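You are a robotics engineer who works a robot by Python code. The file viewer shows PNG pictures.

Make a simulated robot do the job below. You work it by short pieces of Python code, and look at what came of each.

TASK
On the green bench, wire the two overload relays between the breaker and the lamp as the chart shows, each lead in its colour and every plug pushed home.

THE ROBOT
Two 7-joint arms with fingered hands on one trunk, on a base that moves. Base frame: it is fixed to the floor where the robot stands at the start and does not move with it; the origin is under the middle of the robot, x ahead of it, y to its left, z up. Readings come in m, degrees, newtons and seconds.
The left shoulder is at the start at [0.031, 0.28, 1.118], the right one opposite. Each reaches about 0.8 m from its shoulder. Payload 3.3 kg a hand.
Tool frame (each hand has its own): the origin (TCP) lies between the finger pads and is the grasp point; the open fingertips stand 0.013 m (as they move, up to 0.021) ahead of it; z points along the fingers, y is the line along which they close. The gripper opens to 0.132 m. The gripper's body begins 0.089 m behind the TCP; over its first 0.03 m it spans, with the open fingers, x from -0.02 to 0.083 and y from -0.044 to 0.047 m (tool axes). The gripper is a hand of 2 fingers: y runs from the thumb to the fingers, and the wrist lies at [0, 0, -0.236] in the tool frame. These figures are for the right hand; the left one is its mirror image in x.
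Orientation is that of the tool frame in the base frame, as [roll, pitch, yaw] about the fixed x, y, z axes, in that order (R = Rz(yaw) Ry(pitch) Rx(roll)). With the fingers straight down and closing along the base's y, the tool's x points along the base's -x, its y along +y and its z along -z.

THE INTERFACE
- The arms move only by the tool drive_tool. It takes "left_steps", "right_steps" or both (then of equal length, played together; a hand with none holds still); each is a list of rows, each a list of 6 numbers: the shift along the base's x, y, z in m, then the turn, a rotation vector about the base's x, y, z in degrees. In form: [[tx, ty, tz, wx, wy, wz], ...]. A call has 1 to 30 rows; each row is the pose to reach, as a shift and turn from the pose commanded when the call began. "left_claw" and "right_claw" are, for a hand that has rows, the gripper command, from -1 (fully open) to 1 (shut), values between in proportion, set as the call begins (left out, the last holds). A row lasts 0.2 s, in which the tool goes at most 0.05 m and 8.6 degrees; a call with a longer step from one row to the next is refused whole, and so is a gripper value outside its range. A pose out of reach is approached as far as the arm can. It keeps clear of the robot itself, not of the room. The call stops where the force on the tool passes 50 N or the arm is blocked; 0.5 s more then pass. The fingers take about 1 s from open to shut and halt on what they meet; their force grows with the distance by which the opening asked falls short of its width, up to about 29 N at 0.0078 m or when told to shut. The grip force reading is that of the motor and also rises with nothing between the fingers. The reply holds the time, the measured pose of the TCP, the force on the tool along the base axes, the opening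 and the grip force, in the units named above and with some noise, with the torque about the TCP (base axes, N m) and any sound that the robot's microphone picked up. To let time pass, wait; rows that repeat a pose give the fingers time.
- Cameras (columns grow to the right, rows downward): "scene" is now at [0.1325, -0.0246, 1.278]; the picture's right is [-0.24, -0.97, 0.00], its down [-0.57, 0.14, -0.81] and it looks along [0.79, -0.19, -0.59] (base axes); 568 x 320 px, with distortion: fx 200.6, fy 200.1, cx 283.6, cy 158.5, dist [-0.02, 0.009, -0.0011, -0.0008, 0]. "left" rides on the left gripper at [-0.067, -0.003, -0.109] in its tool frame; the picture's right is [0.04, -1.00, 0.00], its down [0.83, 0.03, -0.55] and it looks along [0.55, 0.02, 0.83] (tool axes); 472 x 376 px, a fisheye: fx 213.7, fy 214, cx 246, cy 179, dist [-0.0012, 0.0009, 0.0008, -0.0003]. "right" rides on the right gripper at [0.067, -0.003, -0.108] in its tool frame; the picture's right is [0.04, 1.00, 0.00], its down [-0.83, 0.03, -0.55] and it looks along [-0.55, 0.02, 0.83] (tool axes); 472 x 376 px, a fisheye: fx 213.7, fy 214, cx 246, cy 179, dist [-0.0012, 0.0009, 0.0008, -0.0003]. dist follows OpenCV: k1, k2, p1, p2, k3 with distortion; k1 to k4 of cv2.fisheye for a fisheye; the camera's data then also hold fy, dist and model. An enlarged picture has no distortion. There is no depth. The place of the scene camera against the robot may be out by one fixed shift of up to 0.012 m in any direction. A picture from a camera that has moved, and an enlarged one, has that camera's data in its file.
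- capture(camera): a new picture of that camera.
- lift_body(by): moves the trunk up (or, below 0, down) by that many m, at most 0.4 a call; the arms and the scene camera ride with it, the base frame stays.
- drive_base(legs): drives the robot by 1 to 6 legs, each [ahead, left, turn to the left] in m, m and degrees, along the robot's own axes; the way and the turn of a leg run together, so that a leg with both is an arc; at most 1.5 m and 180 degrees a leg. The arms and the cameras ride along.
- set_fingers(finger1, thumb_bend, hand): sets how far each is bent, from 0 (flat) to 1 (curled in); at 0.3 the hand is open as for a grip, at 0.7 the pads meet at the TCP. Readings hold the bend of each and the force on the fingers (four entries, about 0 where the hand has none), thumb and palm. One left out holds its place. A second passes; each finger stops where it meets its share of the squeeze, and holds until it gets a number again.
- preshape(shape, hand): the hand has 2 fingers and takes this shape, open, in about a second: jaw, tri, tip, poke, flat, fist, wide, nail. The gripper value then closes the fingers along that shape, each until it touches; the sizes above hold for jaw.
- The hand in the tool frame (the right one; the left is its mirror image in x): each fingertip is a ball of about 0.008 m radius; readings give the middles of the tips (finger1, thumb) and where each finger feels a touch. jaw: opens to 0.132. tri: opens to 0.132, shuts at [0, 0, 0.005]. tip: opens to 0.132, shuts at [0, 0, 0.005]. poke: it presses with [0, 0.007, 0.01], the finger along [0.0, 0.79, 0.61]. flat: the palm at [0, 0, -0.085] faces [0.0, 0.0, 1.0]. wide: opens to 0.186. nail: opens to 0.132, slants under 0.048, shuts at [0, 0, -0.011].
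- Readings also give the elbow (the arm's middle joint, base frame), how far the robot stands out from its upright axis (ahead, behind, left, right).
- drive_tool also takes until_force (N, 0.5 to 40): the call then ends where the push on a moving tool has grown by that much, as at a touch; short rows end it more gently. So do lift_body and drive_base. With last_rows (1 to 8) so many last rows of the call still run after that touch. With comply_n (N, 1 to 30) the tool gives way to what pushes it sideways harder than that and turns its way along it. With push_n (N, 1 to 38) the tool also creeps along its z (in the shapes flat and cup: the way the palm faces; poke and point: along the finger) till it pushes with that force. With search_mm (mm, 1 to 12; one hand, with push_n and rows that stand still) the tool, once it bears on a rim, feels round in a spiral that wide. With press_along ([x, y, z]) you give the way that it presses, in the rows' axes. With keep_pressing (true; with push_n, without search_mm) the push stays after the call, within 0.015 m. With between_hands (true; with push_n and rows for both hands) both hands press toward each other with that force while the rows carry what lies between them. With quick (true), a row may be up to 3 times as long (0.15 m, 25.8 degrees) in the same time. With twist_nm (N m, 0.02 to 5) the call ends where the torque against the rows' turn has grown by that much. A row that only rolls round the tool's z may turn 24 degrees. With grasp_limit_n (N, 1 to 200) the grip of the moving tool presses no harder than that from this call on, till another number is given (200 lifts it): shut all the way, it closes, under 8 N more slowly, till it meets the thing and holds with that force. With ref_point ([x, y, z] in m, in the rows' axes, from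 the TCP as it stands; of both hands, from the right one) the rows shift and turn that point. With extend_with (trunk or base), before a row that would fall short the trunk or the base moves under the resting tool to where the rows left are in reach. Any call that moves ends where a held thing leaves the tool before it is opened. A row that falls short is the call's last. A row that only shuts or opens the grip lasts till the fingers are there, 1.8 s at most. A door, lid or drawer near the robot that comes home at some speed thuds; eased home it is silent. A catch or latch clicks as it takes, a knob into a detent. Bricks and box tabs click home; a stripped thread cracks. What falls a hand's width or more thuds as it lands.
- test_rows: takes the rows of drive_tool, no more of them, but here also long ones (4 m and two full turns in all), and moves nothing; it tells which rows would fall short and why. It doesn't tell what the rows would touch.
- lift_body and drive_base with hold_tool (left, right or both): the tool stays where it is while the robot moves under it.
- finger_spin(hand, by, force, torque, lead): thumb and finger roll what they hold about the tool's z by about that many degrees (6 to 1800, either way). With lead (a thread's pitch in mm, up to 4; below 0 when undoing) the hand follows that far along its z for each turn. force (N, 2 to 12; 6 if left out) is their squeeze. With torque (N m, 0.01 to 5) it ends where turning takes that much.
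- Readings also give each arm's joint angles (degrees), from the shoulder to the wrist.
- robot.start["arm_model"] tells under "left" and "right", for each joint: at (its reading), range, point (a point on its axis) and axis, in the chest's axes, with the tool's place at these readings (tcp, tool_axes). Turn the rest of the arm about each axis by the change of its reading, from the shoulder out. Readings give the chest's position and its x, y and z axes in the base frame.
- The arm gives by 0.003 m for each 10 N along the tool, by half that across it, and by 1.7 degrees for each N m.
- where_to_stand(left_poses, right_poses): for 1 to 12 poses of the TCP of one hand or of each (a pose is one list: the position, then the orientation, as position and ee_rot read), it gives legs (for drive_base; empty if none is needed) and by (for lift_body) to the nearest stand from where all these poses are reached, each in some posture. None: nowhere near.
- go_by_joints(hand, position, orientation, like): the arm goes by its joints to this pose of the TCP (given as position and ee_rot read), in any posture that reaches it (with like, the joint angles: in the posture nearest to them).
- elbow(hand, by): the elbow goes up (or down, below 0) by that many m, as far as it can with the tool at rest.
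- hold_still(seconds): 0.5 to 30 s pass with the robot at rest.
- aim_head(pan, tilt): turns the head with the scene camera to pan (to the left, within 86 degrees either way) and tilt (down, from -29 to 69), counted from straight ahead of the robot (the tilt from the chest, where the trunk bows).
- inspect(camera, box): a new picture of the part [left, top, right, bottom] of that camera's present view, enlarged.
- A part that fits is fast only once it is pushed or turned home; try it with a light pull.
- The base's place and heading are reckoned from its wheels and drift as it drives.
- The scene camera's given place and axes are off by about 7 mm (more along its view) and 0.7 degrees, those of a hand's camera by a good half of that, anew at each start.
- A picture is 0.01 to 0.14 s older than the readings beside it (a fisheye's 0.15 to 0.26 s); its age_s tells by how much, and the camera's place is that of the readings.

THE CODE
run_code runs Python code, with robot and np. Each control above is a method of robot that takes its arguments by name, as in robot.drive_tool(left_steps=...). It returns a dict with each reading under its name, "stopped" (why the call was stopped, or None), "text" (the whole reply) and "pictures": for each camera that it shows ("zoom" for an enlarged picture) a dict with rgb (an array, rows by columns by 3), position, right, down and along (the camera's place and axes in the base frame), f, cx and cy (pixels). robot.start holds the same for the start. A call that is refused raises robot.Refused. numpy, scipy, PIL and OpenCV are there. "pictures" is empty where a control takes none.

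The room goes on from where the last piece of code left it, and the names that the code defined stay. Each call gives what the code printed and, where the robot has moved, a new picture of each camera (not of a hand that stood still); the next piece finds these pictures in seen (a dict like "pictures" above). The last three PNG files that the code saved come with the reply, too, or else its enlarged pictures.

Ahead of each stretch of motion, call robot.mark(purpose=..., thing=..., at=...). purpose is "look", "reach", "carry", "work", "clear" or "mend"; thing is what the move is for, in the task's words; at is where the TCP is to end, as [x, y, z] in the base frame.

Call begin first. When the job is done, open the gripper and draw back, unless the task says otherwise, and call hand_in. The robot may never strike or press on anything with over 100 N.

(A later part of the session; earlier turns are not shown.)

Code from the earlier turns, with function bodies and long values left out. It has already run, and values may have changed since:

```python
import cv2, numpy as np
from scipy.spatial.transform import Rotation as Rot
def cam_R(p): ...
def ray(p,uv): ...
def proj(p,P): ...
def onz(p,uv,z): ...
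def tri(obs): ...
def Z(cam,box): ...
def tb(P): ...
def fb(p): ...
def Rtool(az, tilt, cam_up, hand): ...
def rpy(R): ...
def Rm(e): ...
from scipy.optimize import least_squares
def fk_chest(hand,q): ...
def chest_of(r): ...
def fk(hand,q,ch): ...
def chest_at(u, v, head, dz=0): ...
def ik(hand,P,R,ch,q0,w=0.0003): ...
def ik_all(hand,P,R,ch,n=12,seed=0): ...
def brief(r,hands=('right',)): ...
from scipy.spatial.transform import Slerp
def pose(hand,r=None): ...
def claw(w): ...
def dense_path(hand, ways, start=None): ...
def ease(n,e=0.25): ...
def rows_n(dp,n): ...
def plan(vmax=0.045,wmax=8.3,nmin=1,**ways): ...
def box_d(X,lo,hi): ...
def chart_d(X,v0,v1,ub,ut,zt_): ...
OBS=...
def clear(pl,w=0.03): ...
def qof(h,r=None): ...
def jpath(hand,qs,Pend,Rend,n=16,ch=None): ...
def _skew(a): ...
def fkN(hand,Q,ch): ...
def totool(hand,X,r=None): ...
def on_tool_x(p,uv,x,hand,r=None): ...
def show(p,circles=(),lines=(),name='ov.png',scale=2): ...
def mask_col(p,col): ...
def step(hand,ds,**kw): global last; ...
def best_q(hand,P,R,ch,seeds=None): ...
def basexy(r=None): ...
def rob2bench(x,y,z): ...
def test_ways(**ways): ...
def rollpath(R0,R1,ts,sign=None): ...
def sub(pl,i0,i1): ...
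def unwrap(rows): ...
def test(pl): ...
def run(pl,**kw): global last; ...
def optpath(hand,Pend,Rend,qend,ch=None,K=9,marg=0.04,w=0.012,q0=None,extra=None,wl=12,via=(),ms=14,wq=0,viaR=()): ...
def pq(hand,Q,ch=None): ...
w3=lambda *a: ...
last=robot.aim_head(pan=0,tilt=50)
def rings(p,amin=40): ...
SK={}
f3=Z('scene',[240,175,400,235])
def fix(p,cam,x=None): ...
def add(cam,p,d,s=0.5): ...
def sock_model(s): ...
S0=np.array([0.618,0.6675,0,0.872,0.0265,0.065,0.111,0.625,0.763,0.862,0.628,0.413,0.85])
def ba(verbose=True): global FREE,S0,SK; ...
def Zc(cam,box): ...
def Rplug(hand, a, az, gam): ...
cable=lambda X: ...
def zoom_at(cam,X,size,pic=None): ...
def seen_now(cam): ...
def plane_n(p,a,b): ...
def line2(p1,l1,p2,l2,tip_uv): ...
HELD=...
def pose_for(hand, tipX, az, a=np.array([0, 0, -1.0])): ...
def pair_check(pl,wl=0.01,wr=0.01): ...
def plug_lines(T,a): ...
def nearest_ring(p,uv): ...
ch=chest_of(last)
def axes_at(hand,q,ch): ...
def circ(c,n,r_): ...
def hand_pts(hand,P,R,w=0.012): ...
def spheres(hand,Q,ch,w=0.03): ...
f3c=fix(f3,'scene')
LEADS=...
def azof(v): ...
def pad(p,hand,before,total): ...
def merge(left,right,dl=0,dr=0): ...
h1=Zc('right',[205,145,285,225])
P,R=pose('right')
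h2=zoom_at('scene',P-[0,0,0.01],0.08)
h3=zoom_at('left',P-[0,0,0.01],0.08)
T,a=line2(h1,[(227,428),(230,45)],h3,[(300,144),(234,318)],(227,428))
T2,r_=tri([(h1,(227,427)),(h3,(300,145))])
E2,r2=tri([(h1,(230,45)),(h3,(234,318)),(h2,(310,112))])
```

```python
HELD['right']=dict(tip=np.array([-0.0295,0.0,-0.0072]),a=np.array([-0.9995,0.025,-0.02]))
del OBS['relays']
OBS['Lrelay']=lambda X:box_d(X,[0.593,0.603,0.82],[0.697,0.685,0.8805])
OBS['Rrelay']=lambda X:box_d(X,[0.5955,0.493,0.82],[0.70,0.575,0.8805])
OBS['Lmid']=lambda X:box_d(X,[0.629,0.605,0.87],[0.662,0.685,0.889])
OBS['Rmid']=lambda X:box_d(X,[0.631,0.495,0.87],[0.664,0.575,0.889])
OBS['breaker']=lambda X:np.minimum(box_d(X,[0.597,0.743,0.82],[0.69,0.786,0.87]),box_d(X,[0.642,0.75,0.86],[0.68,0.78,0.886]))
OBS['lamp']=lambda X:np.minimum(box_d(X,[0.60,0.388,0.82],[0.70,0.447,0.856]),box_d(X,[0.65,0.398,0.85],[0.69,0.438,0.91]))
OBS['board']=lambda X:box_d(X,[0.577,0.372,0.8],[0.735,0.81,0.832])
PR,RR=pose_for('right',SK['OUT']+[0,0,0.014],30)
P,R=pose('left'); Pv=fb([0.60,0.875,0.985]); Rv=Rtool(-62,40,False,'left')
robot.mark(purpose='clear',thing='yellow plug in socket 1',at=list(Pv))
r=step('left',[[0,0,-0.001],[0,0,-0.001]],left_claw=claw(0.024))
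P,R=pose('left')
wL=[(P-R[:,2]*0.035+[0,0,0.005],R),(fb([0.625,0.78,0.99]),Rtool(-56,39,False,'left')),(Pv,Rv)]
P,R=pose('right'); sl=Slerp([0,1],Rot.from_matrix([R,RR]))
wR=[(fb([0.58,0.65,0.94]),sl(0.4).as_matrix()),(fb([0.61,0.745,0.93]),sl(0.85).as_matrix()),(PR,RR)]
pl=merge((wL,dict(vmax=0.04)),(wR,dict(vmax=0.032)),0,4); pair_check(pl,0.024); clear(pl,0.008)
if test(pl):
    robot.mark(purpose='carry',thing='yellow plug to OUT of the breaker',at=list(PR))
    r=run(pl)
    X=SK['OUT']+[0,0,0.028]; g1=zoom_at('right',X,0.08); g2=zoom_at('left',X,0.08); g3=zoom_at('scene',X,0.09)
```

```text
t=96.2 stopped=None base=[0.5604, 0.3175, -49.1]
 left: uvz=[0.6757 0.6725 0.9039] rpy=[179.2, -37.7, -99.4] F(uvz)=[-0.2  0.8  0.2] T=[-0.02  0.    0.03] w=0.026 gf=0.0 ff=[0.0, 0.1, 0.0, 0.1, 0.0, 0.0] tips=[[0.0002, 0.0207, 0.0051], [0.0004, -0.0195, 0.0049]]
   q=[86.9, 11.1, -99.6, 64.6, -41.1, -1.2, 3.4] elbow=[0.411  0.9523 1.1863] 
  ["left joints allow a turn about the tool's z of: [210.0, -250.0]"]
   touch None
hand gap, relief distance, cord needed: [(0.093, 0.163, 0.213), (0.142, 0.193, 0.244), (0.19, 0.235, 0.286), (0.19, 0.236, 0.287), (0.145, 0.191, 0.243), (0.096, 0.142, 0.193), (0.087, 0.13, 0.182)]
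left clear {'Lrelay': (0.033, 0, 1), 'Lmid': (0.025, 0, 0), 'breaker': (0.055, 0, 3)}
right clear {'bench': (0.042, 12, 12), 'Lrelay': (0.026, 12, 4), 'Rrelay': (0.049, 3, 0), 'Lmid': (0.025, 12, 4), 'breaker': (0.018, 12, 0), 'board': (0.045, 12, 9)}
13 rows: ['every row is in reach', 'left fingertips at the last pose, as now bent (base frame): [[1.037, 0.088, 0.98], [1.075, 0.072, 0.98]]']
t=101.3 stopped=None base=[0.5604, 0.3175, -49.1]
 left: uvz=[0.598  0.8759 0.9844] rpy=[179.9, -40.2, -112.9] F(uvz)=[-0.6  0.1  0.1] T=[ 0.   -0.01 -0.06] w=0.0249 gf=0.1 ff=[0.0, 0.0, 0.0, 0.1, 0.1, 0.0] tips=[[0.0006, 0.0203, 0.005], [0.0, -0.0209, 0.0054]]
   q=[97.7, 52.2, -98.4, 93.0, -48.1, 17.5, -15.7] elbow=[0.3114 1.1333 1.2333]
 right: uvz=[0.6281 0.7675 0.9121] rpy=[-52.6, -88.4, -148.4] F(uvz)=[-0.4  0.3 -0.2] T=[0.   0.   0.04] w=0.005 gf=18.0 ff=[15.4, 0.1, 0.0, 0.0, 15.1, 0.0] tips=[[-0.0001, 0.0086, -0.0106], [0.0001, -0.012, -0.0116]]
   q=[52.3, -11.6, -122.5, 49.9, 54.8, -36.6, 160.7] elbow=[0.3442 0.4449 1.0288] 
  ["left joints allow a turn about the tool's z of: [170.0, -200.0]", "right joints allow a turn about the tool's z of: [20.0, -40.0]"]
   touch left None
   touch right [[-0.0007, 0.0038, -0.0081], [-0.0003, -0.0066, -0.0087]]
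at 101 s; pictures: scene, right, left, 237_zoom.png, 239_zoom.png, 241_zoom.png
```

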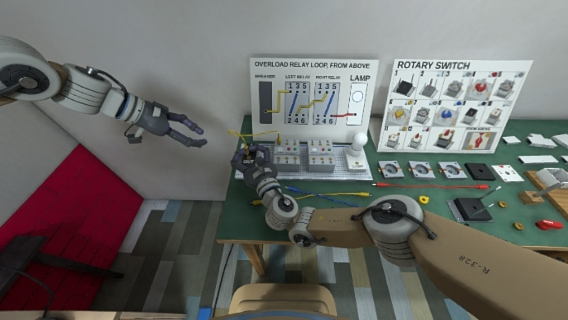

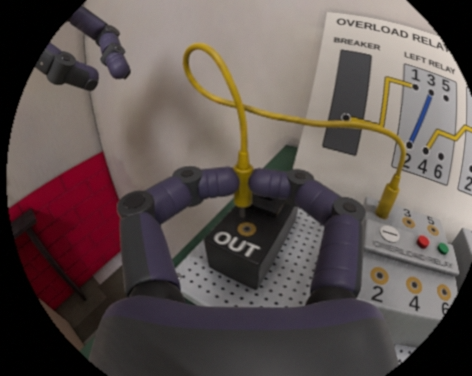

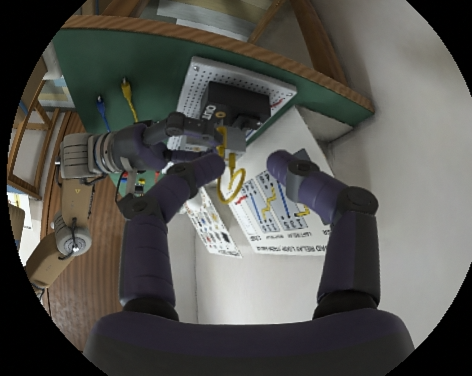

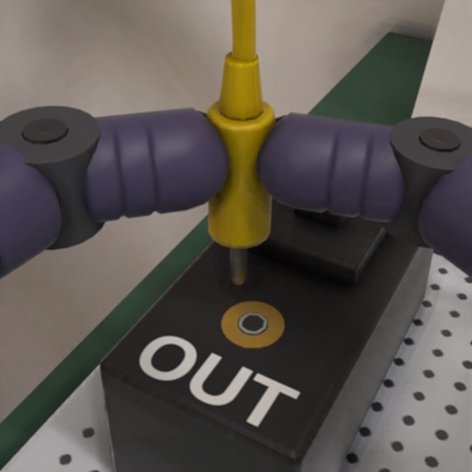

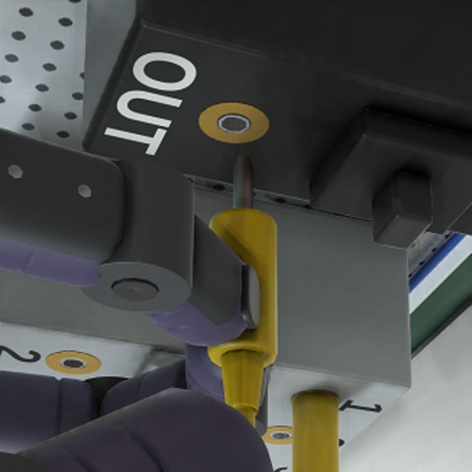

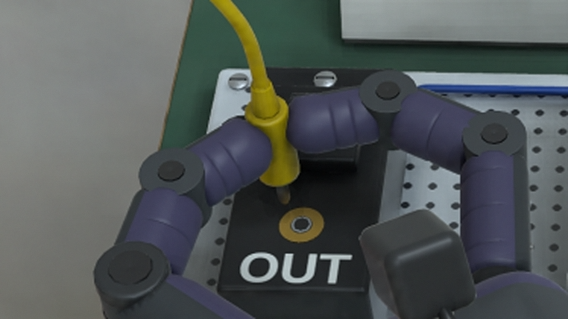

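```python
def offs(obs):
    # obs: (pic, tip uv, socket uv)
    so=[]
    for p,t,s in obs:
        try:
            s2=nearest_ring(p,s); s=s2 if np.linalg.norm(s2-np.array(s))<4 else s
        except Exception: pass
        so.append((p,s))
    Sx,r1=tri(so); Tx,r2=tri([(p,t) for p,t,s in obs]); print('socket',tb(Sx),r1,'tip',tb(Tx),r2,'tip-socket',tb(Tx-Sx)); return tb(Tx-Sx),Sx,Tx
o1=(g1,(238,282),(253,324));o2=(g2,(243,156.5),(234,123));o3=(g3,(284,203),(301,224))
d,Sx,Tx=offs([o1,o2]); d3,_,_=offs([o1,o2,o3])
T,a=line2(g1,[(238,283),(241,59)],g2,[(243,156),(241,408)],(238,283)); print(tb(a),a@pose('right')[1])
P,R=pose('right'); pl=plan(right=[(P+fb([-d[0],-d[1],-d[2]-0.022]),R)],vmax=0.01); test(pl)
Pn=P+fb([-d[0],-d[1],-d[2]-0.014]); clear({'right':dict(P=[Pn],R=[R])},0.005)
ch=chest_of(last); print(tb(fkN('right',qof('right'),ch)[2][0]))
```

```text
socket [0.6201 0.7623 0.8719] [0.0019 0.0019] tip [0.6207 0.7659 0.8812] [0.0018 0.0018] tip-socket [0.0006 0.0037 0.0093]
socket [0.6197 0.763  0.8721] [0.0023 0.0015 0.0011] tip [0.6203 0.7667 0.8813] [0.0024 0.0014 0.0012] tip-socket [0.0006 0.0037 0.0092]
[-0.0032  0.0019 -1.    ] [-0.9996  0.0189 -0.0187]
4 rows: ["right hand would fall short: row 2, 3, 4 (row 2: the arm would meet the robot's body; short by 0.011 m and 0.0 degrees; the last pose is in reach with the trunk moved by -0.05 m; with extend_with the robot looks for a place from which the rows are in reach)", 'right fingertips at the last pose, as now bent (base frame): [[0.973, -0.013, 0.882], [0.98, 0.007, 0.882]]']
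right clear {'bench': (0.018, 0, 12), 'Lrelay': (0.009, 0, 4), 'Lmid': (0.016, 0, 4), 'breaker': (-0.001, 0, 0), 'board': (0.026, 0, 9)}
[[0.1361 0.4224 1.2148]
 [0.1383 0.3563 1.2149]
 [0.2044 0.376  1.1612]
 [0.3443 0.4449 1.027 ]
 [0.3908 0.5863 0.8934]
 [0.4199 0.6489 0.9092]
 [0.4675 0.6765 0.9103]]
at 101 s; pictures: scene
```

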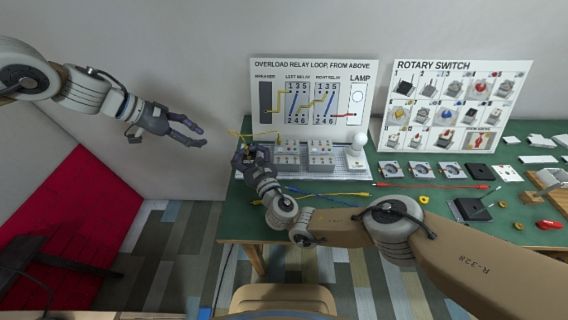

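```python
dz_now=chest_of(last)[0][2]-1.119; print('dz now',dz_now)
for dz in (-0.05,-0.08):
    ch_=(ch[0]+[0,0,dz],ch[1])
    for s0 in ([52,-12,-122,50,55,-37,160],[40,-8,-85,70,40,-20,125],[30,-8,-60,70,20,-10,110]):
        q,e,ea=ik('right',Pn,R,ch_,np.array(s0,float),w=0.003); pts=fkN('right',q,ch_)[2][0]; print(dz,q.round(0),round(e,4),'elbow',tb(pts[3]).round(3),'J5',tb(pts[4]).round(3))
def S(n,dz=0.0165): return tb(SK[n])+[0,0,dz]
need={'L pick b2':('left',[0.536,0.617,0.817],-108,0,True),'L pick b1':('left',[0.44,0.668,0.817],-96,0,True),
'L L2':('left',S('L2'),-28,90,True),'L R4':('left',S('R4'),-33,90,True),'R L3':('right',S('L3',0.02),45,37,False),'R R5':('right',S('R5',0.02),35,37,False),
'R pick yr':('right',[0.526,0.41,0.817],82,0,True),'R pick yl':('right',[0.488,0.718,0.817],-80,0,True),'R L4':('right',S('L4'),30,90,True),'L R3':('left',S('R3',0.02),-35,37,False),
'R pick red':('right',[0.564,0.34,0.817],-90,0,True),'R R6':('right',S('R6'),30,90,True),'L LAMP':('left',S('LAMP',0.02),-40,37,False)}
def seeds_for(t,az,h):
    if t==90: return [[20,10,-50,90,10,-10,110]]
    if t>0: return [[90,15,-90,70,-50,-10,10]]
    return [[95,10,-110,80,-70,0,150 if (az>0)==(h=='right') else -30]]
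print(list(need))
for u in (0.105,0.135):
  for v in (0.5,0.55,0.6):
    for dz in (0.02,0.1):
        ch_=chest_at(u,v,0,dz); out=[]
        for n,(h,p,az,t,cu) in need.items():
            q,e,m=best_q(h,fb(p),Rtool(az,t,cu,h),ch_,seeds=seeds_for(t,az,h)); out.append(int(m) if e<0.001 else -int(e*1000))
        print(u,v,dz,out)
```

```text
dz now 0.09499999999999997
-0.05 [  56.   -9. -121.   59.   55.  -40.  157.] 0.0 elbow [0.361 0.431 0.991] J5 [0.397 0.582 0.865]
-0.05 [ 37.  -7. -84.  63.  45. -16. 126.] 0.0 elbow [0.307 0.424 0.935] J5 [0.37  0.602 0.868]
-0.05 [ 25. -11. -61.  66.  31.  -5. 106.] 0.0 elbow [0.262 0.44  0.913] J5 [0.363 0.609 0.878]
-0.08 [  61.   -6. -119.   67.   55.  -44.  154.] 0.0 elbow [0.376 0.421 0.977] J5 [0.401 0.582 0.861]
-0.08 [ 39.  -5. -84.  71.  45. -22. 123.] 0.0 elbow [0.317 0.415 0.91 ] J5 [0.373 0.601 0.862]
-0.08 [ 26. -10. -61.  73.  31. -11. 104.] 0.0 elbow [0.267 0.434 0.884] J5 [0.365 0.608 0.87 ]
['L pick b2', 'L pick b1', 'L L2', 'L R4', 'R L3', 'R R5', 'R pick yr', 'R pick yl', 'R L4', 'L R3', 'R pick red', 'R R6', 'L LAMP']
0.105 0.5 0.02 [16, -2, 32, 37, -6, 26, 0, -55, 13, 29, 19, 34, 18]
0.105 0.5 0.1 [16, 1, 39, 35, -9, 26, 6, -56, 6, 33, 19, 30, 18]
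0.105 0.55 0.02 [15, -6, 33, 34, 9, 29, 0, -38, 22, 25, 18, 38, 7]
0.105 0.55 0.1 [15, 0, 38, 30, 7, 33, 6, -39, 17, 25, 19, 35, 6]
0.105 0.6 0.02 [6, -7, 36, 28, 21, 30, 2, -22, 30, 14, 18, 35, -8]
0.105 0.6 0.1 [3, 0, 36, 24, 20, 33, 9, -24, 26, 14, 19, 37, -10]
0.135 0.5 0.02 [16, -10, 26, 34, 1, 28, -5, -52, 14, 29, 20, 35, 19]
0.135 0.5 0.1 [16, -1, 40, 37, 0, 29, 0, -53, 9, 32, 20, 32, 20]
0.135 0.55 0.02 [15, -14, 27, 36, 14, 29, -4, -35, 23, 28, 19, 33, 9]
0.135 0.55 0.1 [15, -5, 40, 32, 14, 32, 0, -36, 19, 28, 20, 37, 9]
0.135 0.6 0.02 [10, -15, 30, 29, 25, 29, 0, -20, 31, 18, 18, 29, -3]
0.135 0.6 0.1 [8, -6, 38, 26, 25, 33, 3, -21, 28, 18, 19, 39, -3]
at 101 s; pictures: none, as the robot has not moved
```

```python
ch=chest_of(last); pts=fkN('right',qof('right'),ch)[2][0]; ax=axes_at('right',qof('right'),ch); print(tb(ax[4]),tb(ax[5]))
w2=Zc('left',[15,120,165,290])
ls=[circ(pts[4]+s*ax[4]*0.033,ax[4],0.035) for s in (1,-1)]+[circ(pts[5]+s*ax[5]*0.028,ax[5],0.035) for s in (1,-1)]+[np.array([fb([0.383,v,0.82]) for v in np.linspace(0.4,0.8,10)])]
show(w2,lines=ls,name='o1.png')
for pitch in (2.5,3.5):
    P,R=pose('right'); Rp=Rot.from_rotvec(np.cross([0,0,1],R[:,2])*np.radians(pitch)).as_matrix()@R
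    tipg=Tx+fb([-d[0],-d[1],-d[2]-0.018]); Pp=tipg-Rp@totool('right',Tx); print(tb(Rp[:,2]))
    test_ways(right=[(Pp+[0,0,0.018],Rp),(Pp+[0,0,0.009],Rp),(Pp+[0,0,0.004],Rp),(Pp,Rp)])
```

```text
[ 0.8978 -0.3491 -0.2685] [ 0.1589 -0.3118  0.9368]
[ 0.8649  0.5012 -0.0267]
right hand would fall short: row 4 (row 4: the arm would meet the robot's body; short by 0.004 m and 0.0 degrees; the last pose is in reach with the trunk moved by -0.05 m; with extend_with the robot looks for a place from which the rows are in reach)
right fingertips at the last pose, as now bent (base frame): [[0.975, -0.014, 0.886], [0.981, 0.006, 0.887]]
[ 0.8644  0.5009 -0.0441]
every row is in reach
right fingertips at the last pose, as now bent (base frame): [[0.975, -0.014, 0.886], [0.982, 0.006, 0.887]]
at 101 s; pictures: scene, o1.png
```

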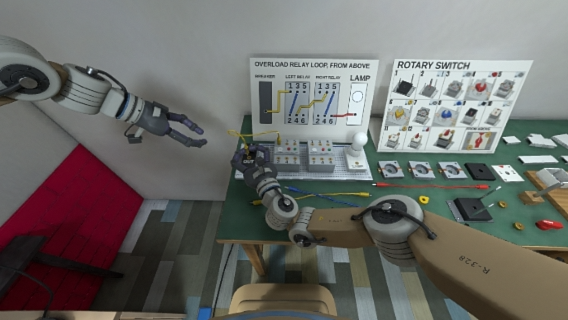

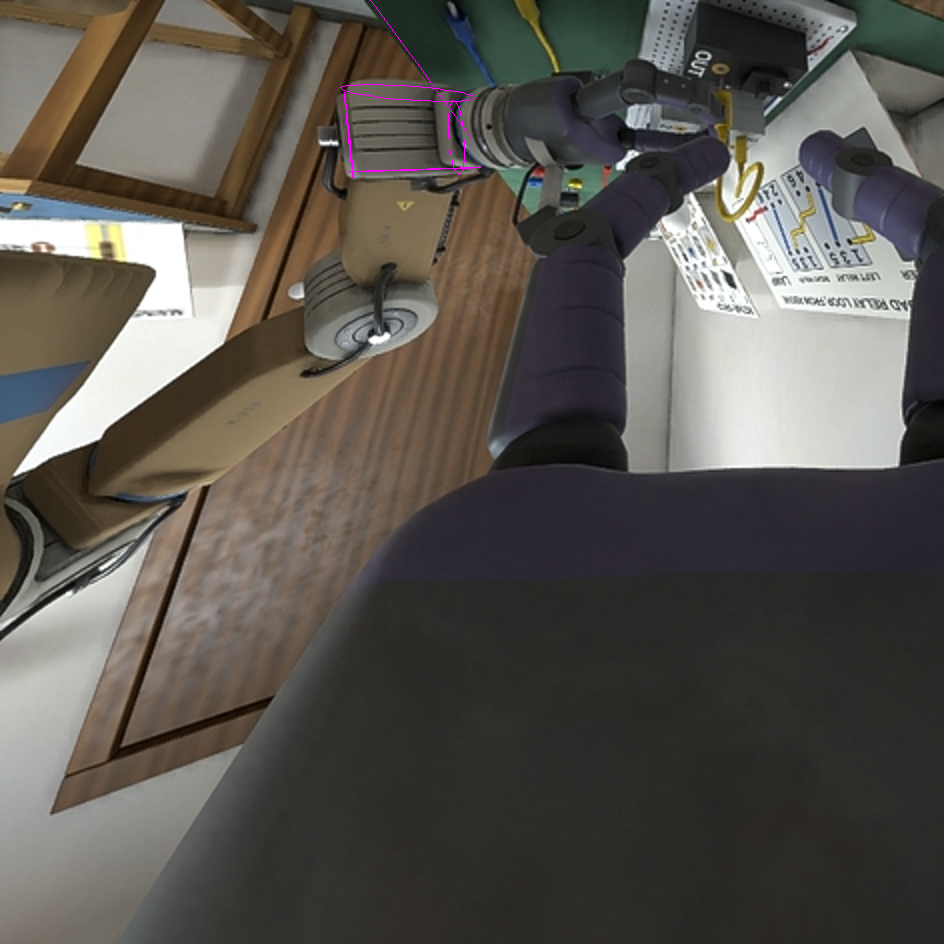

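```python
def tipmove(hand,tip_now,deltas,Rn=None,n=None):
    # rows that move the held tip by bench deltas, turning to Rn on the first rows
    P,R=pose(hand); Rn=R if Rn is None else Rn; tt=(tip_now-P)@R; rv=Rot.from_matrix(Rn@R.T).as_rotvec(); rows=[]; n=n or len(deltas)
    for i,dd in enumerate(deltas):
        f=min(1,(i+1)/n); Ri=Rot.from_rotvec(rv*f).as_matrix()@R; Pi=tip_now+fb(dd)-Ri@tt
        rows.append(list(Pi-P)+list(np.degrees(rv*f)))
    return rows
P,R=pose('right'); Rp=Rot.from_rotvec(np.cross([0,0,1],R[:,2])*np.radians(3.8)).as_matrix()@R
print(robot.test_rows(right_steps=tipmove('right',Tx,[[-d[0],-d[1],-0.006],[-d[0],-d[1],-d[2]-0.014],[-d[0],-d[1],-d[2]-0.019],[-d[0],-d[1],-d[2]-0.023]],Rp,1))['text'])
rows=tipmove('right',Tx,[[-d[0]*.5,-d[1]*.5,-0.002],[-d[0],-d[1],-0.005],[-d[0],-d[1],-0.006]],Rp,2)
robot.mark(purpose='work',thing='yellow plug into OUT of the breaker',at=list(P-[0,0,0.024]))
last=robot.drive_tool(right_steps=rows); brief(last)
X=SK['OUT']+[0,0,0.02]; g1=zoom_at('right',X,0.07); g2=zoom_at('left',X,0.07)
```

```text
every row is in reach
right fingertips at the last pose, as now bent (base frame): [[0.975, -0.014, 0.881], [0.982, 0.006, 0.882]]
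t=102.4 stopped=None base=[0.5604, 0.3175, -49.1]
 right: uvz=[0.6274 0.7647 0.9061] rpy=[-152.7, -86.9, -48.5] F(uvz)=[-0.3 -0.7 -0.5] T=[-0.02 -0.02  0.01] w=0.005 gf=17.8 ff=[15.4, 0.0, 0.0, 0.0, 15.0, 0.0] tips=[[-0.0001, 0.0086, -0.0106], [0.0001, -0.012, -0.0116]]
   q=[52.3, -8.6, -116.7, 56.4, 51.1, -36.7, 156.2] elbow=[0.3504 0.4279 1.0265] 
  ["right joints allow a turn about the tool's z of: [40.0, -360.0]"]
at 102 s; pictures: scene, right, 252_zoom.png, 254_zoom.png
```

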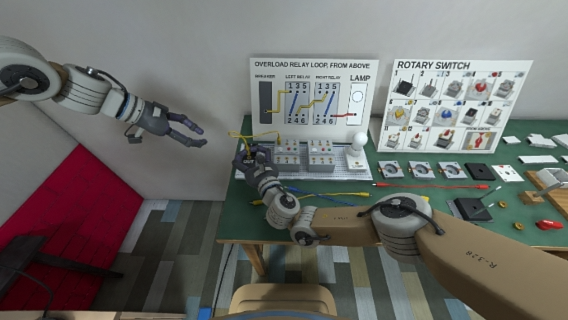

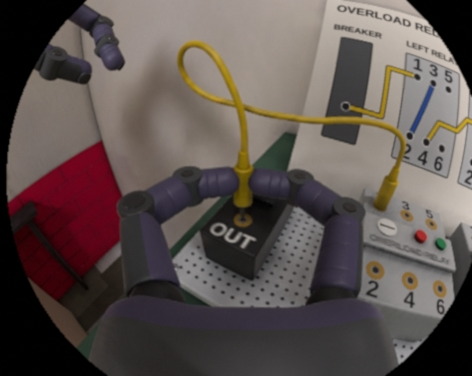

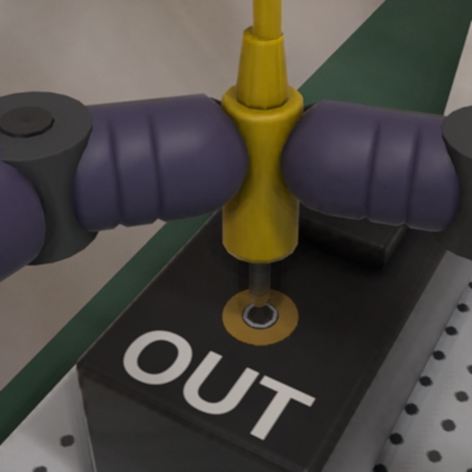

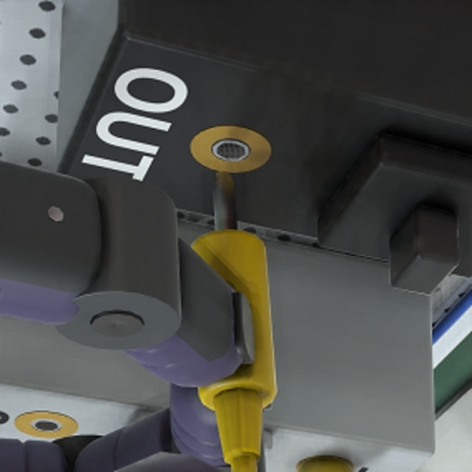

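```python
d,Sx,Tx=offs([(g1,(259.5,306),(260,316)),(g2,(224,171),(231,150))])
z0=tb(pose('right')[0])[2]
# the pin leans back toward the wrist, so aim a little ahead
cx,cy=-d[0]+0.0002,-d[1]+0.0001
r=step('right',[[cx,cy,-0.001],[cx,cy,-0.003]]+[[cx,cy,-0.003-0.002*i] for i in range(1,11)],until_force=14,right_claw=1.0,grasp_limit_n=24)
print('went down',z0-tb(pose('right')[0])[2])
g1=zoom_at('right',X,0.07); g2=zoom_at('left',X,0.07)
```

```text
socket [0.6199 0.7612 0.8708] [0.0011 0.0011] tip [0.6191 0.7607 0.8745] [0.001 0.001] tip-socket [-0.0008 -0.0005  0.0037]
t=105.4 stopped=stopped in row 12 (right hand): the force on the tool changed by as much as was asked; the commanded pose now lies on the row's line, as far along as the tool got base=[0.5604, 0.3175, -49.1]
 right: uvz=[0.6272 0.7651 0.8916] rpy=[-146.6, -86.9, -54.5] F(uvz)=[-2.8 -2.   1.8] T=[-0.02  0.01 -0.03] w=0.0034 gf=23.9 ff=[23.3, 0.0, 0.0, 0.0, 22.8, 0.0] tips=[[-0.0001, 0.0086, -0.0106], [-0.0001, -0.0109, -0.0123]]
   q=[47.1, -9.7, -110.8, 50.8, 50.2, -29.3, 153.0] elbow=[0.3325 0.4363 1.0127] 
  ["right joints allow a turn about the tool's z of: [20.0, -90.0]", "stopped in row 12 (right hand): the force on the tool changed by as much as was asked; the commanded pose now lies on the row's line, as far along as the tool got"]
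   touch [[-0.0005, 0.0039, -0.0075], [-0.0002, -0.006, -0.0078]]
went down 0.014500000000000068
at 105 s; pictures: scene, right, 258_zoom.png, 260_zoom.png
```

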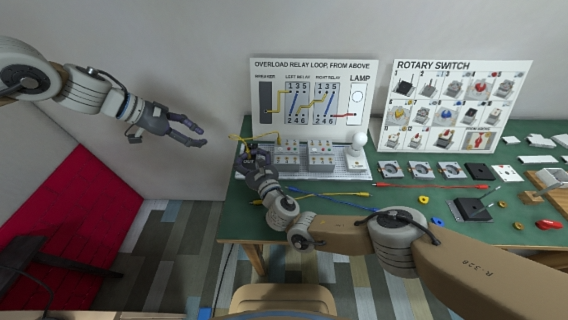

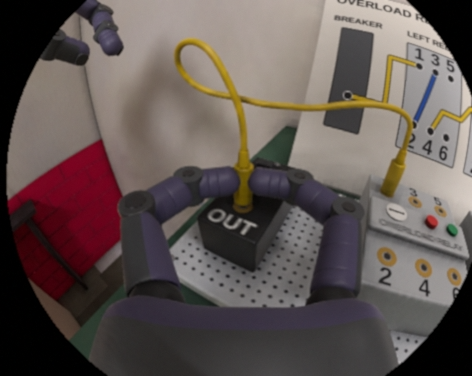

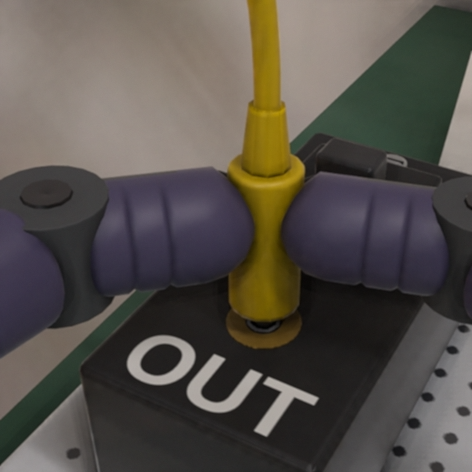

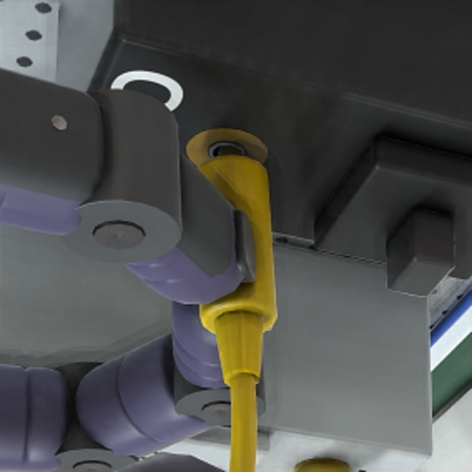

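```python
ds=[[-0.0007,-0.0005,-0.002*i] for i in range(1,8)]
print(robot.test_rows(right_steps=[list(fb(x))+[0,0,0] for x in ds])['text'])
```

```text
right hand would fall short: row 7 (row 7: the arm would meet the robot's body; short by 0.004 m and 0.0 degrees; the last pose is in reach with the trunk moved by -0.05 m; with extend_with the robot looks for a place from which the rows are in reach)
right fingertips at the last pose, as now bent (base frame): [[0.975, -0.014, 0.878], [0.982, 0.005, 0.879]]
at 105 s; pictures: scene
```

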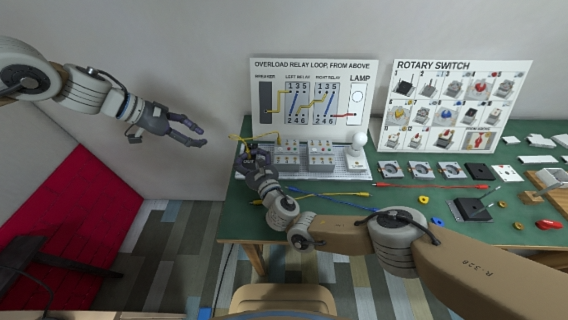

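```python
r=step('right',ds[:6],until_force=24)
print('went down',z0-tb(pose('right')[0])[2])
g1=zoom_at('right',X,0.07); g2=zoom_at('left',X,0.07)
```

```text
t=107.1 stopped=None base=[0.5604, 0.3175, -49.1]
 right: uvz=[0.6276 0.764  0.886 ] rpy=[-149.2, -87.0, -51.9] F(uvz)=[-2.5 -0.3 14.2] T=[-0.06  0.07  0.01] w=0.0034 gf=23.6 ff=[23.1, 0.0, 0.0, 0.0, 23.5, 0.1] tips=[[-0.0001, 0.0086, -0.0106], [-0.0005, -0.011, -0.0114]]
   q=[52.4, -11.9, -124.8, 48.0, 50.2, -38.0, 166.6] elbow=[0.3423 0.4436 1.0305] 
  ["right joints allow a turn about the tool's z of: [10.0, -30.0]", 'heard: snap']
   touch [[-0.0011, 0.0038, -0.0076], [-0.0004, -0.0068, -0.0068]]
went down 0.020100000000000007
at 107 s; pictures: scene, right, 266_zoom.png, 268_zoom.png
```

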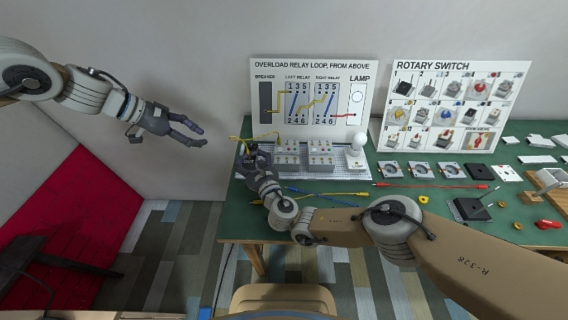

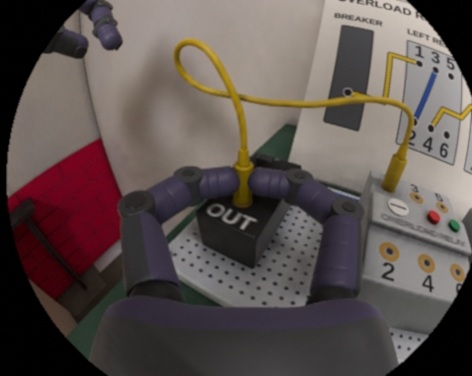

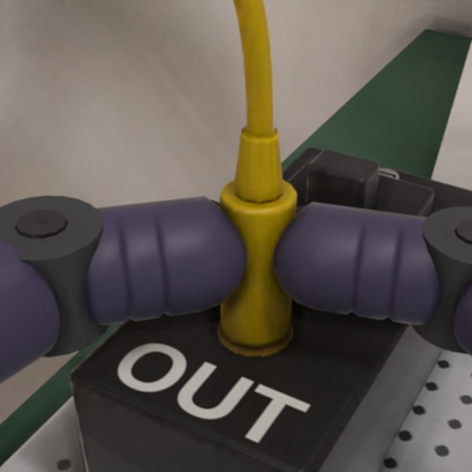

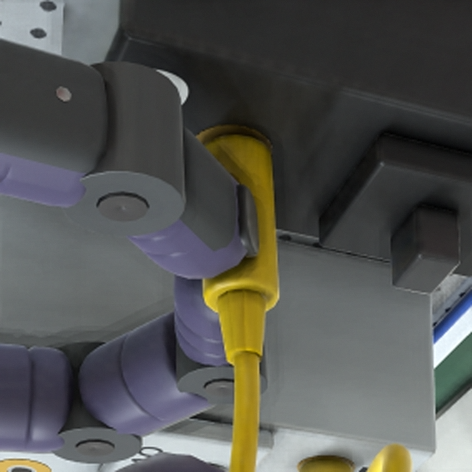

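```python
r=step('right',[[0,0,0.003],[0,0,0.006],[0,0,0.0078],[0,0,0.0078]])
g2=zoom_at('left',X,0.07)
```

```text
t=108.0 stopped=None base=[0.5604, 0.3175, -49.1]
 right: uvz=[0.6285 0.7633 0.8872] rpy=[-158.4, -86.8, -42.5] F(uvz)=[-2.5  2.4 -7. ] T=[ 0.02 -0.02 -0.01] w=0.0029 gf=24.2 ff=[20.8, 0.0, 0.0, 0.0, 23.5, 0.0] tips=[[-0.0001, 0.0086, -0.0106], [0.0002, -0.0119, -0.0108]]
   q=[51.9, -10.6, -121.9, 50.6, 50.7, -37.1, 162.6] elbow=[0.3466 0.4389 1.0253] 
  ["right joints allow a turn about the tool's z of: [20.0, -60.0]"]
   touch [[-0.0007, 0.0037, -0.006], [-0.0009, -0.0066, -0.0075]]
at 108 s; pictures: scene, right, 272_zoom.png
```

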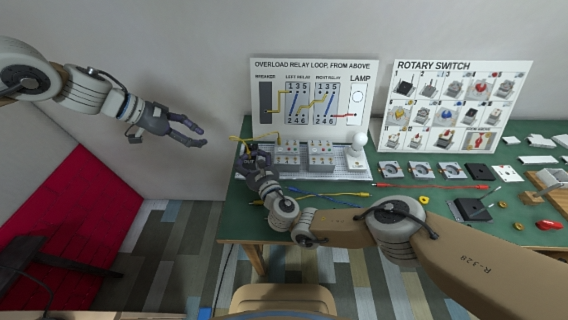

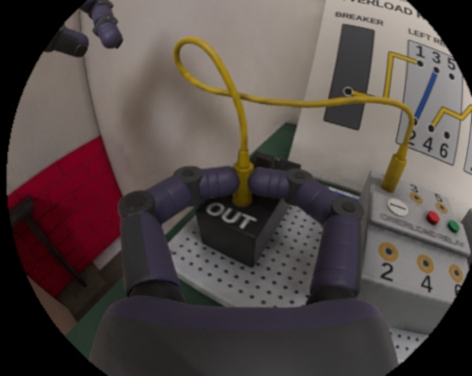

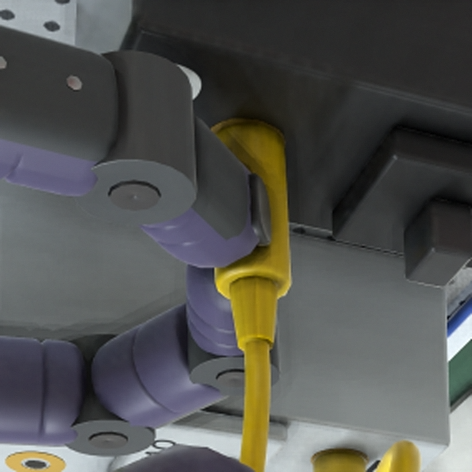

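```python
def seg_d(X,A,B_):
    X=tb(X);A=np.array(A);B_=np.array(B_);t=np.clip((X-A)@(B_-A)/((B_-A)@(B_-A)),0,1);return np.linalg.norm(X-A-t[:,None]*(B_-A),axis=1)
def add_plug(n,top=0.06): OBS['plug'+n]=lambda X,n=n:seg_d(X,tb(SK[n]),tb(SK[n])+[0,0,top])-0.006
add_plug('L1');add_plug('OUT')
print('loop',tb(tri([(fix(seen['right'],'right'),(180,52)),(fix(seen['scene'],'scene'),(230,138))])[0]))
OBS['loop1']=lambda X:np.minimum(seg_d(X,[0.62,0.765,0.96],[0.63,0.83,0.99]),seg_d(X,[0.63,0.78,0.96],[0.67,0.68,0.95]))-0.015
Rr=Rtool(50,37,False,'right'); Pr=fb([0.485,0.485,1.0]); Rl=Rtool(-105,0,True,'left'); Pl=fb([0.525,0.69,0.93])
robot.mark(purpose='clear',thing='yellow plug in OUT',at=list(Pr))
r=step('right',[[0,0,-0.0015],[0,0,-0.0015]],right_claw=claw(0.019))
P,R=pose('right'); ch=chest_of(last)
P1=P-R[:,2]*0.03+[0,0,0.012]; q1,e,ea=ik('right',P1,R,ch,qof('right'),w=0.003)
qr,e,m=best_q('right',Pr,Rr,ch,seeds=[[90,15,-90,100,-50,-20,30]]); print(qr.round(0),m)
Q,c=optpath('right',Pr,Rr,qr,K=9,marg=0.03,w=0.02,q0=q1); pq('right',Q)
wR=jpath('right',np.r_[[q1],Q],Pr,Rr,n=24)
wR=[(P1,R)]+[w for w in wR if np.linalg.norm(w[0]-P)>0.05]
ql,e,m=best_q('left',Pl,Rl,ch,seeds=[[100,5,-110,80,-70,0,150]]); print(ql.round(0),m)
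Q,c=optpath('left',Pl,Rl,ql,K=9,marg=0.035,w=0.025); pq('left',Q)
wL=jpath('left',Q,Pl,Rl,n=20)
pl=merge((wL,{}),(wR,{}),3,0); pair_check(pl,0.025,0.02); clear(pl,0.02); print(len(pl['left']['P']))
if len(pl['left']['P'])<=30: test(pl)
```

```text
loop [0.6196 0.8057 0.9604]
t=109.0 stopped=None base=[0.5604, 0.3175, -49.1]
 right: uvz=[0.6289 0.7641 0.8904] rpy=[-153.4, -86.9, -47.5] F(uvz)=[ 0.3 -0.1  0.4] T=[-0.   -0.04 -0.02] w=0.0189 gf=0.0 ff=[0.0, 0.0, 0.1, 0.0, 0.0, 0.0] tips=[[-0.0001, 0.018, -0.0111], [-0.0005, -0.0201, -0.0116]]
   q=[50.6, -10.6, -119.3, 49.8, 50.8, -34.9, 160.5] elbow=[0.3429 0.4401 1.024 ] 
  ["right joints allow a turn about the tool's z of: [20.0, -70.0]"]
   touch None
[105.  53. -98. 137. -56. -14.  34.] 6.676289381855128
[  61.    5. -124.   79.   53.  -35.  140.] [0.592 0.728 0.912] z [ 0.76  0.65 -0.09] cam [-0.1   0.25  0.96] elb [0.38 0.36 1.05]
[  69.   15. -127.   91.   45.  -30.  127.] [0.581 0.703 0.92 ] z [ 0.66  0.73 -0.16] cam [-0.31  0.46  0.83] elb [0.4  0.31 1.09]
[  78.   22. -129.  101.   35.  -26.  114.] [0.57  0.675 0.93 ] z [ 0.57  0.78 -0.26] cam [-0.53  0.59  0.61] elb [0.41 0.27 1.13]
[  86.   29. -131.  108.   24.  -23.  101.] [0.558 0.647 0.94 ] z [ 0.5   0.79 -0.36] cam [-0.73  0.6   0.32] elb [0.41 0.24 1.18]
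[  95.   34. -132.  115.   13.  -20.   87.] [0.546 0.617 0.95 ] z [ 0.44  0.77 -0.46] cam [-0.87  0.5   0.01] elb [0.4  0.22 1.22]
[ 104.   38. -133.  120.    1.  -18.   74.] [0.533 0.586 0.961] z [ 0.39  0.72 -0.57] cam [-0.92  0.29 -0.27] elb [0.38 0.2  1.25]
[ 113.   41. -133.  125.  -10.  -16.   61.] [0.519 0.554 0.973] z [ 0.37  0.65 -0.66] cam [-0.88  0.01 -0.48] elb [0.37 0.19 1.28]
[ 121.   44. -133.  131.  -21.  -14.   48.] [0.503 0.52  0.986] z [ 0.37  0.57 -0.74] cam [-0.74 -0.31 -0.6 ] elb [0.35 0.18 1.31]
[ 130.   45. -133.  137.  -32.  -14.   34.] [0.485 0.485 1.   ] z [ 0.39  0.46 -0.8 ] cam [-0.51 -0.61 -0.6 ] elb [0.33 0.17 1.34]
[ 107.  -10. -116.   67.  -69.   25.  151.] 12.961842401264787
[  99.   47. -100.   91.  -52.   20.    3.] [0.583 0.863 0.975] z [ 0.22 -0.54 -0.82] cam [-0.64  0.55 -0.53] elb [0.33 1.12 1.24]
[ 101.   41. -102.   88.  -56.   21.   22.] [0.574 0.845 0.967] z [ 0.14 -0.49 -0.86] cam [-0.84  0.39 -0.37] elb [0.35 1.1  1.25]
[ 102.   35. -104.   86.  -59.   22.   41.] [0.566 0.824 0.96 ] z [ 0.08 -0.44 -0.89] cam [-0.96  0.21 -0.18] elb [0.37 1.07 1.26]
[ 103.   28. -106.   83.  -61.   23.   59.] [0.559 0.801 0.955] z [ 0.02 -0.38 -0.93] cam [-1.   -0.01 -0.02] elb [0.38 1.04 1.26]
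[ 104.   21. -108.   80.  -63.   24.   77.] [0.552 0.779 0.95 ] z [-0.01 -0.31 -0.95] cam [-0.96 -0.25  0.09] elb [0.39 1.   1.27]
[ 105.   13. -109.   77.  -66.   24.   96.] [0.545 0.757 0.944] z [-0.03 -0.23 -0.97] cam [-0.86 -0.48  0.14] elb [0.4  0.97 1.27]
[ 105.    5. -111.   74.  -67.   25.  114.] [0.539 0.734 0.939] z [-0.04 -0.15 -0.99] cam [-0.71 -0.7   0.13] elb [0.41 0.93 1.28]
[ 106.   -2. -113.   70.  -69.   25.  132.] [0.532 0.712 0.935] z [-0.03 -0.07 -1.  ] cam [-0.5  -0.86  0.08] elb [0.4  0.89 1.28]
[ 107.  -10. -115.   67.  -71.   25.  150.] [0.525 0.69  0.93 ] z [ 0. -0. -1.] cam [-0.26 -0.97  0.  ] elb [0.4  0.85 1.28]
hand gap, relief distance, cord needed: [(0.101, 0.146, 0.198), (0.112, 0.154, 0.202), (0.121, 0.156, 0.201), (0.124, 0.156, 0.2), (0.123, 0.154, 0.2), (0.115, 0.152, 0.204), (0.103, 0.152, 0.21), (0.096, 0.155, 0.219), (0.094, 0.159, 0.229), (0.08, 0.164, 0.239), (0.064, 0.176, 0.254), (0.067, 0.193, 0.274), (0.083, 0.214, 0.297), (0.099, 0.231, 0.316), (0.108, 0.241, 0.326)]
left clear {'plugOUT': (0.049, 13, 0), 'loop1': (0.031, 0, 1)}
right clear {'bench': (0.04, 0, 9), 'Lrelay': (0.008, 0, 4), 'Lmid': (0.022, 0, 4), 'breaker': (0.016, 0, 0), 'board': (0.051, 0, 9), 'plugL1': (0.058, 4, 2), 'plugOUT': (0.002, 0, 1), 'loop1': (0.036, 4, 0)}
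29
29 rows: ['every row is in reach', 'left fingertips at the last pose, as now bent (base frame): [[0.874, 0.006, 0.925], [0.858, 0.044, 0.925]]']
at 109 s; pictures: scene, right
```

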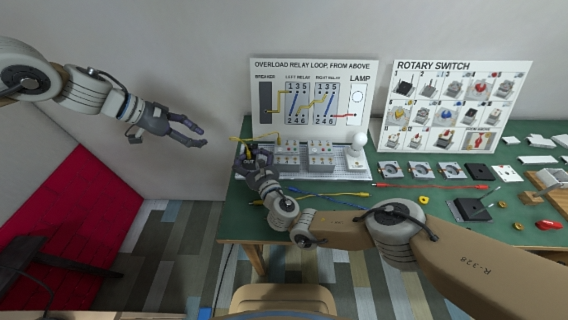

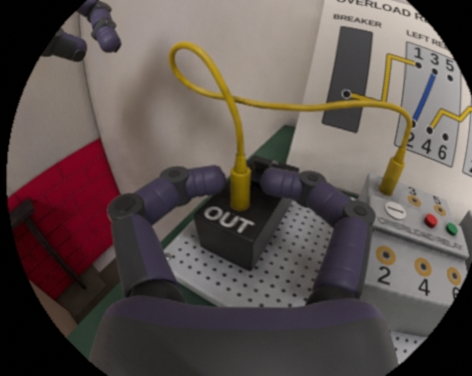

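```python
Pr=fb([0.525,0.475,0.985]); qr,e,m=best_q('right',Pr,Rr,ch,seeds=[[90,15,-90,100,-50,-20,30]]); print(qr.round(0),m)
Q,c=optpath('right',Pr,Rr,qr,K=9,marg=0.035,w=0.02,q0=q1)
wR=jpath('right',np.r_[[q1],Q],Pr,Rr,n=24); wR=[(P1,R)]+[w for w in wR if np.linalg.norm(w[0]-P)>0.05]
pl=merge((wL,{}),(wR,{}),4,0); pair_check(pl,0.025,0.02); clear(pl,0.02)
if len(pl['left']['P'])<=30 and test(pl):
    robot.mark(purpose='reach',thing='left plug of the upper blue lead',at=list(fb([0.536,0.617,0.817])))
    r=run(pl,grasp_limit_n=200)
    last=robot.preshape(shape='nail',hand='left'); last=robot.preshape(shape='jaw',hand='right')
    last=robot.drive_base(legs=[[0.0,-0.075,0]]); brief(last,('left','right')); print(basexy())
```

```text
[ 97.  54. -94. 127. -55. -12.  22.] 17.312053602717313
hand gap, relief distance, cord needed: [(0.101, 0.146, 0.198), (0.112, 0.154, 0.203), (0.126, 0.162, 0.207), (0.135, 0.168, 0.212), (0.138, 0.169, 0.214), (0.135, 0.169, 0.218), (0.124, 0.169, 0.223), (0.115, 0.171, 0.231), (0.109, 0.174, 0.24), (0.11, 0.179, 0.25), (0.087, 0.186, 0.262), (0.081, 0.2, 0.28), (0.088, 0.215, 0.298), (0.102, 0.232, 0.317), (0.111, 0.242, 0.328)]
left clear {'plugOUT': (0.049, 14, 0), 'loop1': (0.031, 0, 1)}
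right clear {'bench': (0.04, 0, 9), 'Lrelay': (0.008, 0, 4), 'Rrelay': (0.055, 14, 3), 'Lmid': (0.022, 0, 4), 'breaker': (0.016, 0, 0), 'board': (0.05, 0, 9), 'plugL1': (0.058, 4, 2), 'plugOUT': (0.002, 0, 1), 'loop1': (0.035, 4, 0)}
29 rows: ['every row is in reach', 'left fingertips at the last pose, as now bent (base frame): [[0.874, 0.006, 0.925], [0.858, 0.044, 0.925]]']
t=115.9 stopped=None base=[0.5604, 0.3175, -49.1]
 left: uvz=[0.5248 0.6902 0.9316] rpy=[-179.6, 0.0, 23.7] F(uvz)=[-0.2  0.8  0.8] T=[ 0.03 -0.04 -0.01] w=0.0249 gf=0.2 ff=[0.0, 0.0, 0.0, 0.0, 0.1, 0.0] tips=[[0.0006, 0.0203, 0.005], [0.0, -0.0209, 0.0054]]
   q=[106.4, -8.6, -111.6, 67.7, -73.4, 23.0, 149.6] elbow=[0.3982 0.8569 1.2782]
 right: uvz=[0.5243 0.4745 0.982 ] rpy=[179.5, 36.6, 178.7] F(uvz)=[-0.   0.3  1. ] T=[-0.01  0.01  0.05] w=0.0201 gf=0.1 ff=[0.0, 0.1, 0.1, 0.1, 0.1, 0.0] tips=[[-0.0001, 0.018, -0.0111], [-0.0001, -0.0181, -0.0113]]
   q=[119.9, 48.3, -124.4, 128.4, -36.5, -9.9, 26.8] elbow=[0.3388 0.158  1.3015] 
  ["left joints allow a turn about the tool's z of: [140.0, -30.0]", "right joints allow a turn about the tool's z of: [140.0, -200.0]"]
   touch left None
   touch right None
t=119.3 stopped=None base=[0.5029, 0.2675, -48.9]
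 left: uvz=[0.5278 0.6148 0.9308] rpy=[-179.6, 0.0, 23.6] F(uvz)=[ 0.   0.2 -0.6] T=[-0.01 -0.01  0.01] w=0.131 gf=0.1 ff=[0.0, 0.0, 0.1, 0.1, 0.0, 0.0] tips=[[-0.0002, 0.0747, 0.0059], [0.0001, -0.0739, 0.004]]
   q=[106.4, -8.4, -111.6, 67.8, -73.4, 22.9, 149.6] elbow=[0.4025 0.7795 1.2739]
 right: uvz=[0.5266 0.3988 0.9816] rpy=[179.6, 36.6, 178.6] F(uvz)=[0.2 0.5 0.5] T=[ 0.   -0.03  0.01] w=0.1311 gf=0.1 ff=[0.1, 0.1, 0.1, 0.0, 0.0, 0.0] tips=[[0.0002, 0.0742, 0.0047], [-0.0003, -0.0737, 0.0047]]
   q=[119.9, 48.2, -124.4, 128.4, -36.5, -9.9, 27.0] elbow=[0.3386 0.0828 1.3013] 
  []
(array([0.1076, 0.5594]), 2.200000000000003)
at 119 s; pictures: scene, right, left
```

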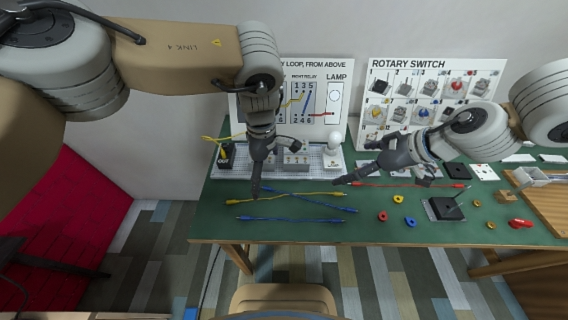

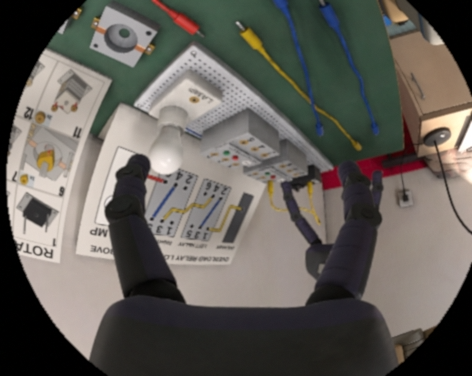

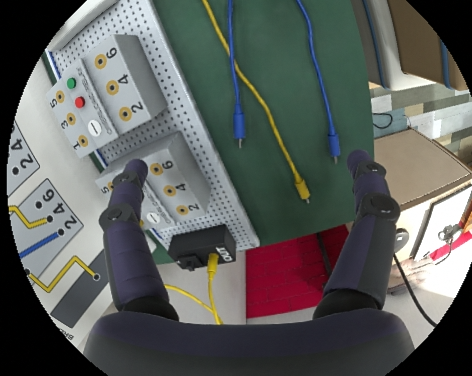

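```python
def collect(cam,groups,tol=0.005,s=0.6):
    out=[]
    base=seen_now(cam)
    for gr in groups:
        C=np.mean([SK[n] for n in gr],0); size=max(np.linalg.norm(SK[n]-C) for n in gr)*2+0.03
        try: p=zoom_at(cam,C,size,base)
        except Exception as ex: continue
        rs=rings(p)
        if not rs: continue
        rs=np.array(rs)
        for n in gr:
            uv=proj(p,SK[n]); D=np.linalg.norm(SK[n]-p['position']); i=np.argmin(np.linalg.norm(rs[:,:2]-uv,axis=1))
            if np.linalg.norm(rs[i,:2]-uv)/p['f']*D<tol and rs[i,3]>0: out.append((cam,p,rs[i,:2],n))
    return out
def relocate(ob):
    global SK,S0
    c0=S0[:2].copy()
    def mk(x):
        s=S0.copy(); s[0]+=x[0]; s[1]+=x[1]; s[2]+=x[2]; s[3]+=x[3]; c,sn=np.cos(x[2]),np.sin(x[2])
        for i in (7,10):
            a,b=S0[i]-c0[0],S0[i+1]-c0[1]; s[i]=s[0]+c*a-sn*b; s[i+1]=s[1]+sn*a+c*b; s[i+2]+=x[3]
        return s
    def f(x):
        K_=sock_model(mk(x)); return np.r_[np.concatenate([np.cross(K_[n]-p['position'],ray(p,uv)) for c,p,uv,n in ob])/0.001,x[3]/0.0003,x[2]/0.005]
    s=least_squares(f,np.zeros(4),x_scale=0.001); S0=mk(s.x); SK=sock_model(S0)
    print('shift',s.x,'res mm',{c:np.round([np.linalg.norm(np.cross(SK[n]-p['position'],ray(p,uv)))*1000 for cc,p,uv,n in ob if cc==c],1).tolist() for c in ('scene','left','right')})
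GR=[['L2','L4','L6','L3','L5'],['R2','R4','R6','R1','R3','R5'],['LAMP']]
ob=collect('left',GR[:2])+collect('right',GR)+collect('scene',GR[1:]); relocate(ob)
k1=zoom_at('left',LEADS['b1l'].mean(0),0.08); k2=zoom_at('scene',LEADS['b1l'].mean(0),0.08)
```

```text
shift [ 0.0011  0.001  -0.002  -0.0009] res mm {'scene': [0.7, 0.8, 0.8, 0.8, 1.1], 'left': [2.0, 2.1, 2.2, 2.4, 2.4, 2.5, 2.5], 'right': [2.4, 2.3, 2.2, 2.4, 2.3, 2.0, 1.9, 1.9, 2.0, 1.9, 1.9, 1.6]}
at 119 s; pictures: 292_zoom.png, 294_zoom.png, 296_zoom.png
```

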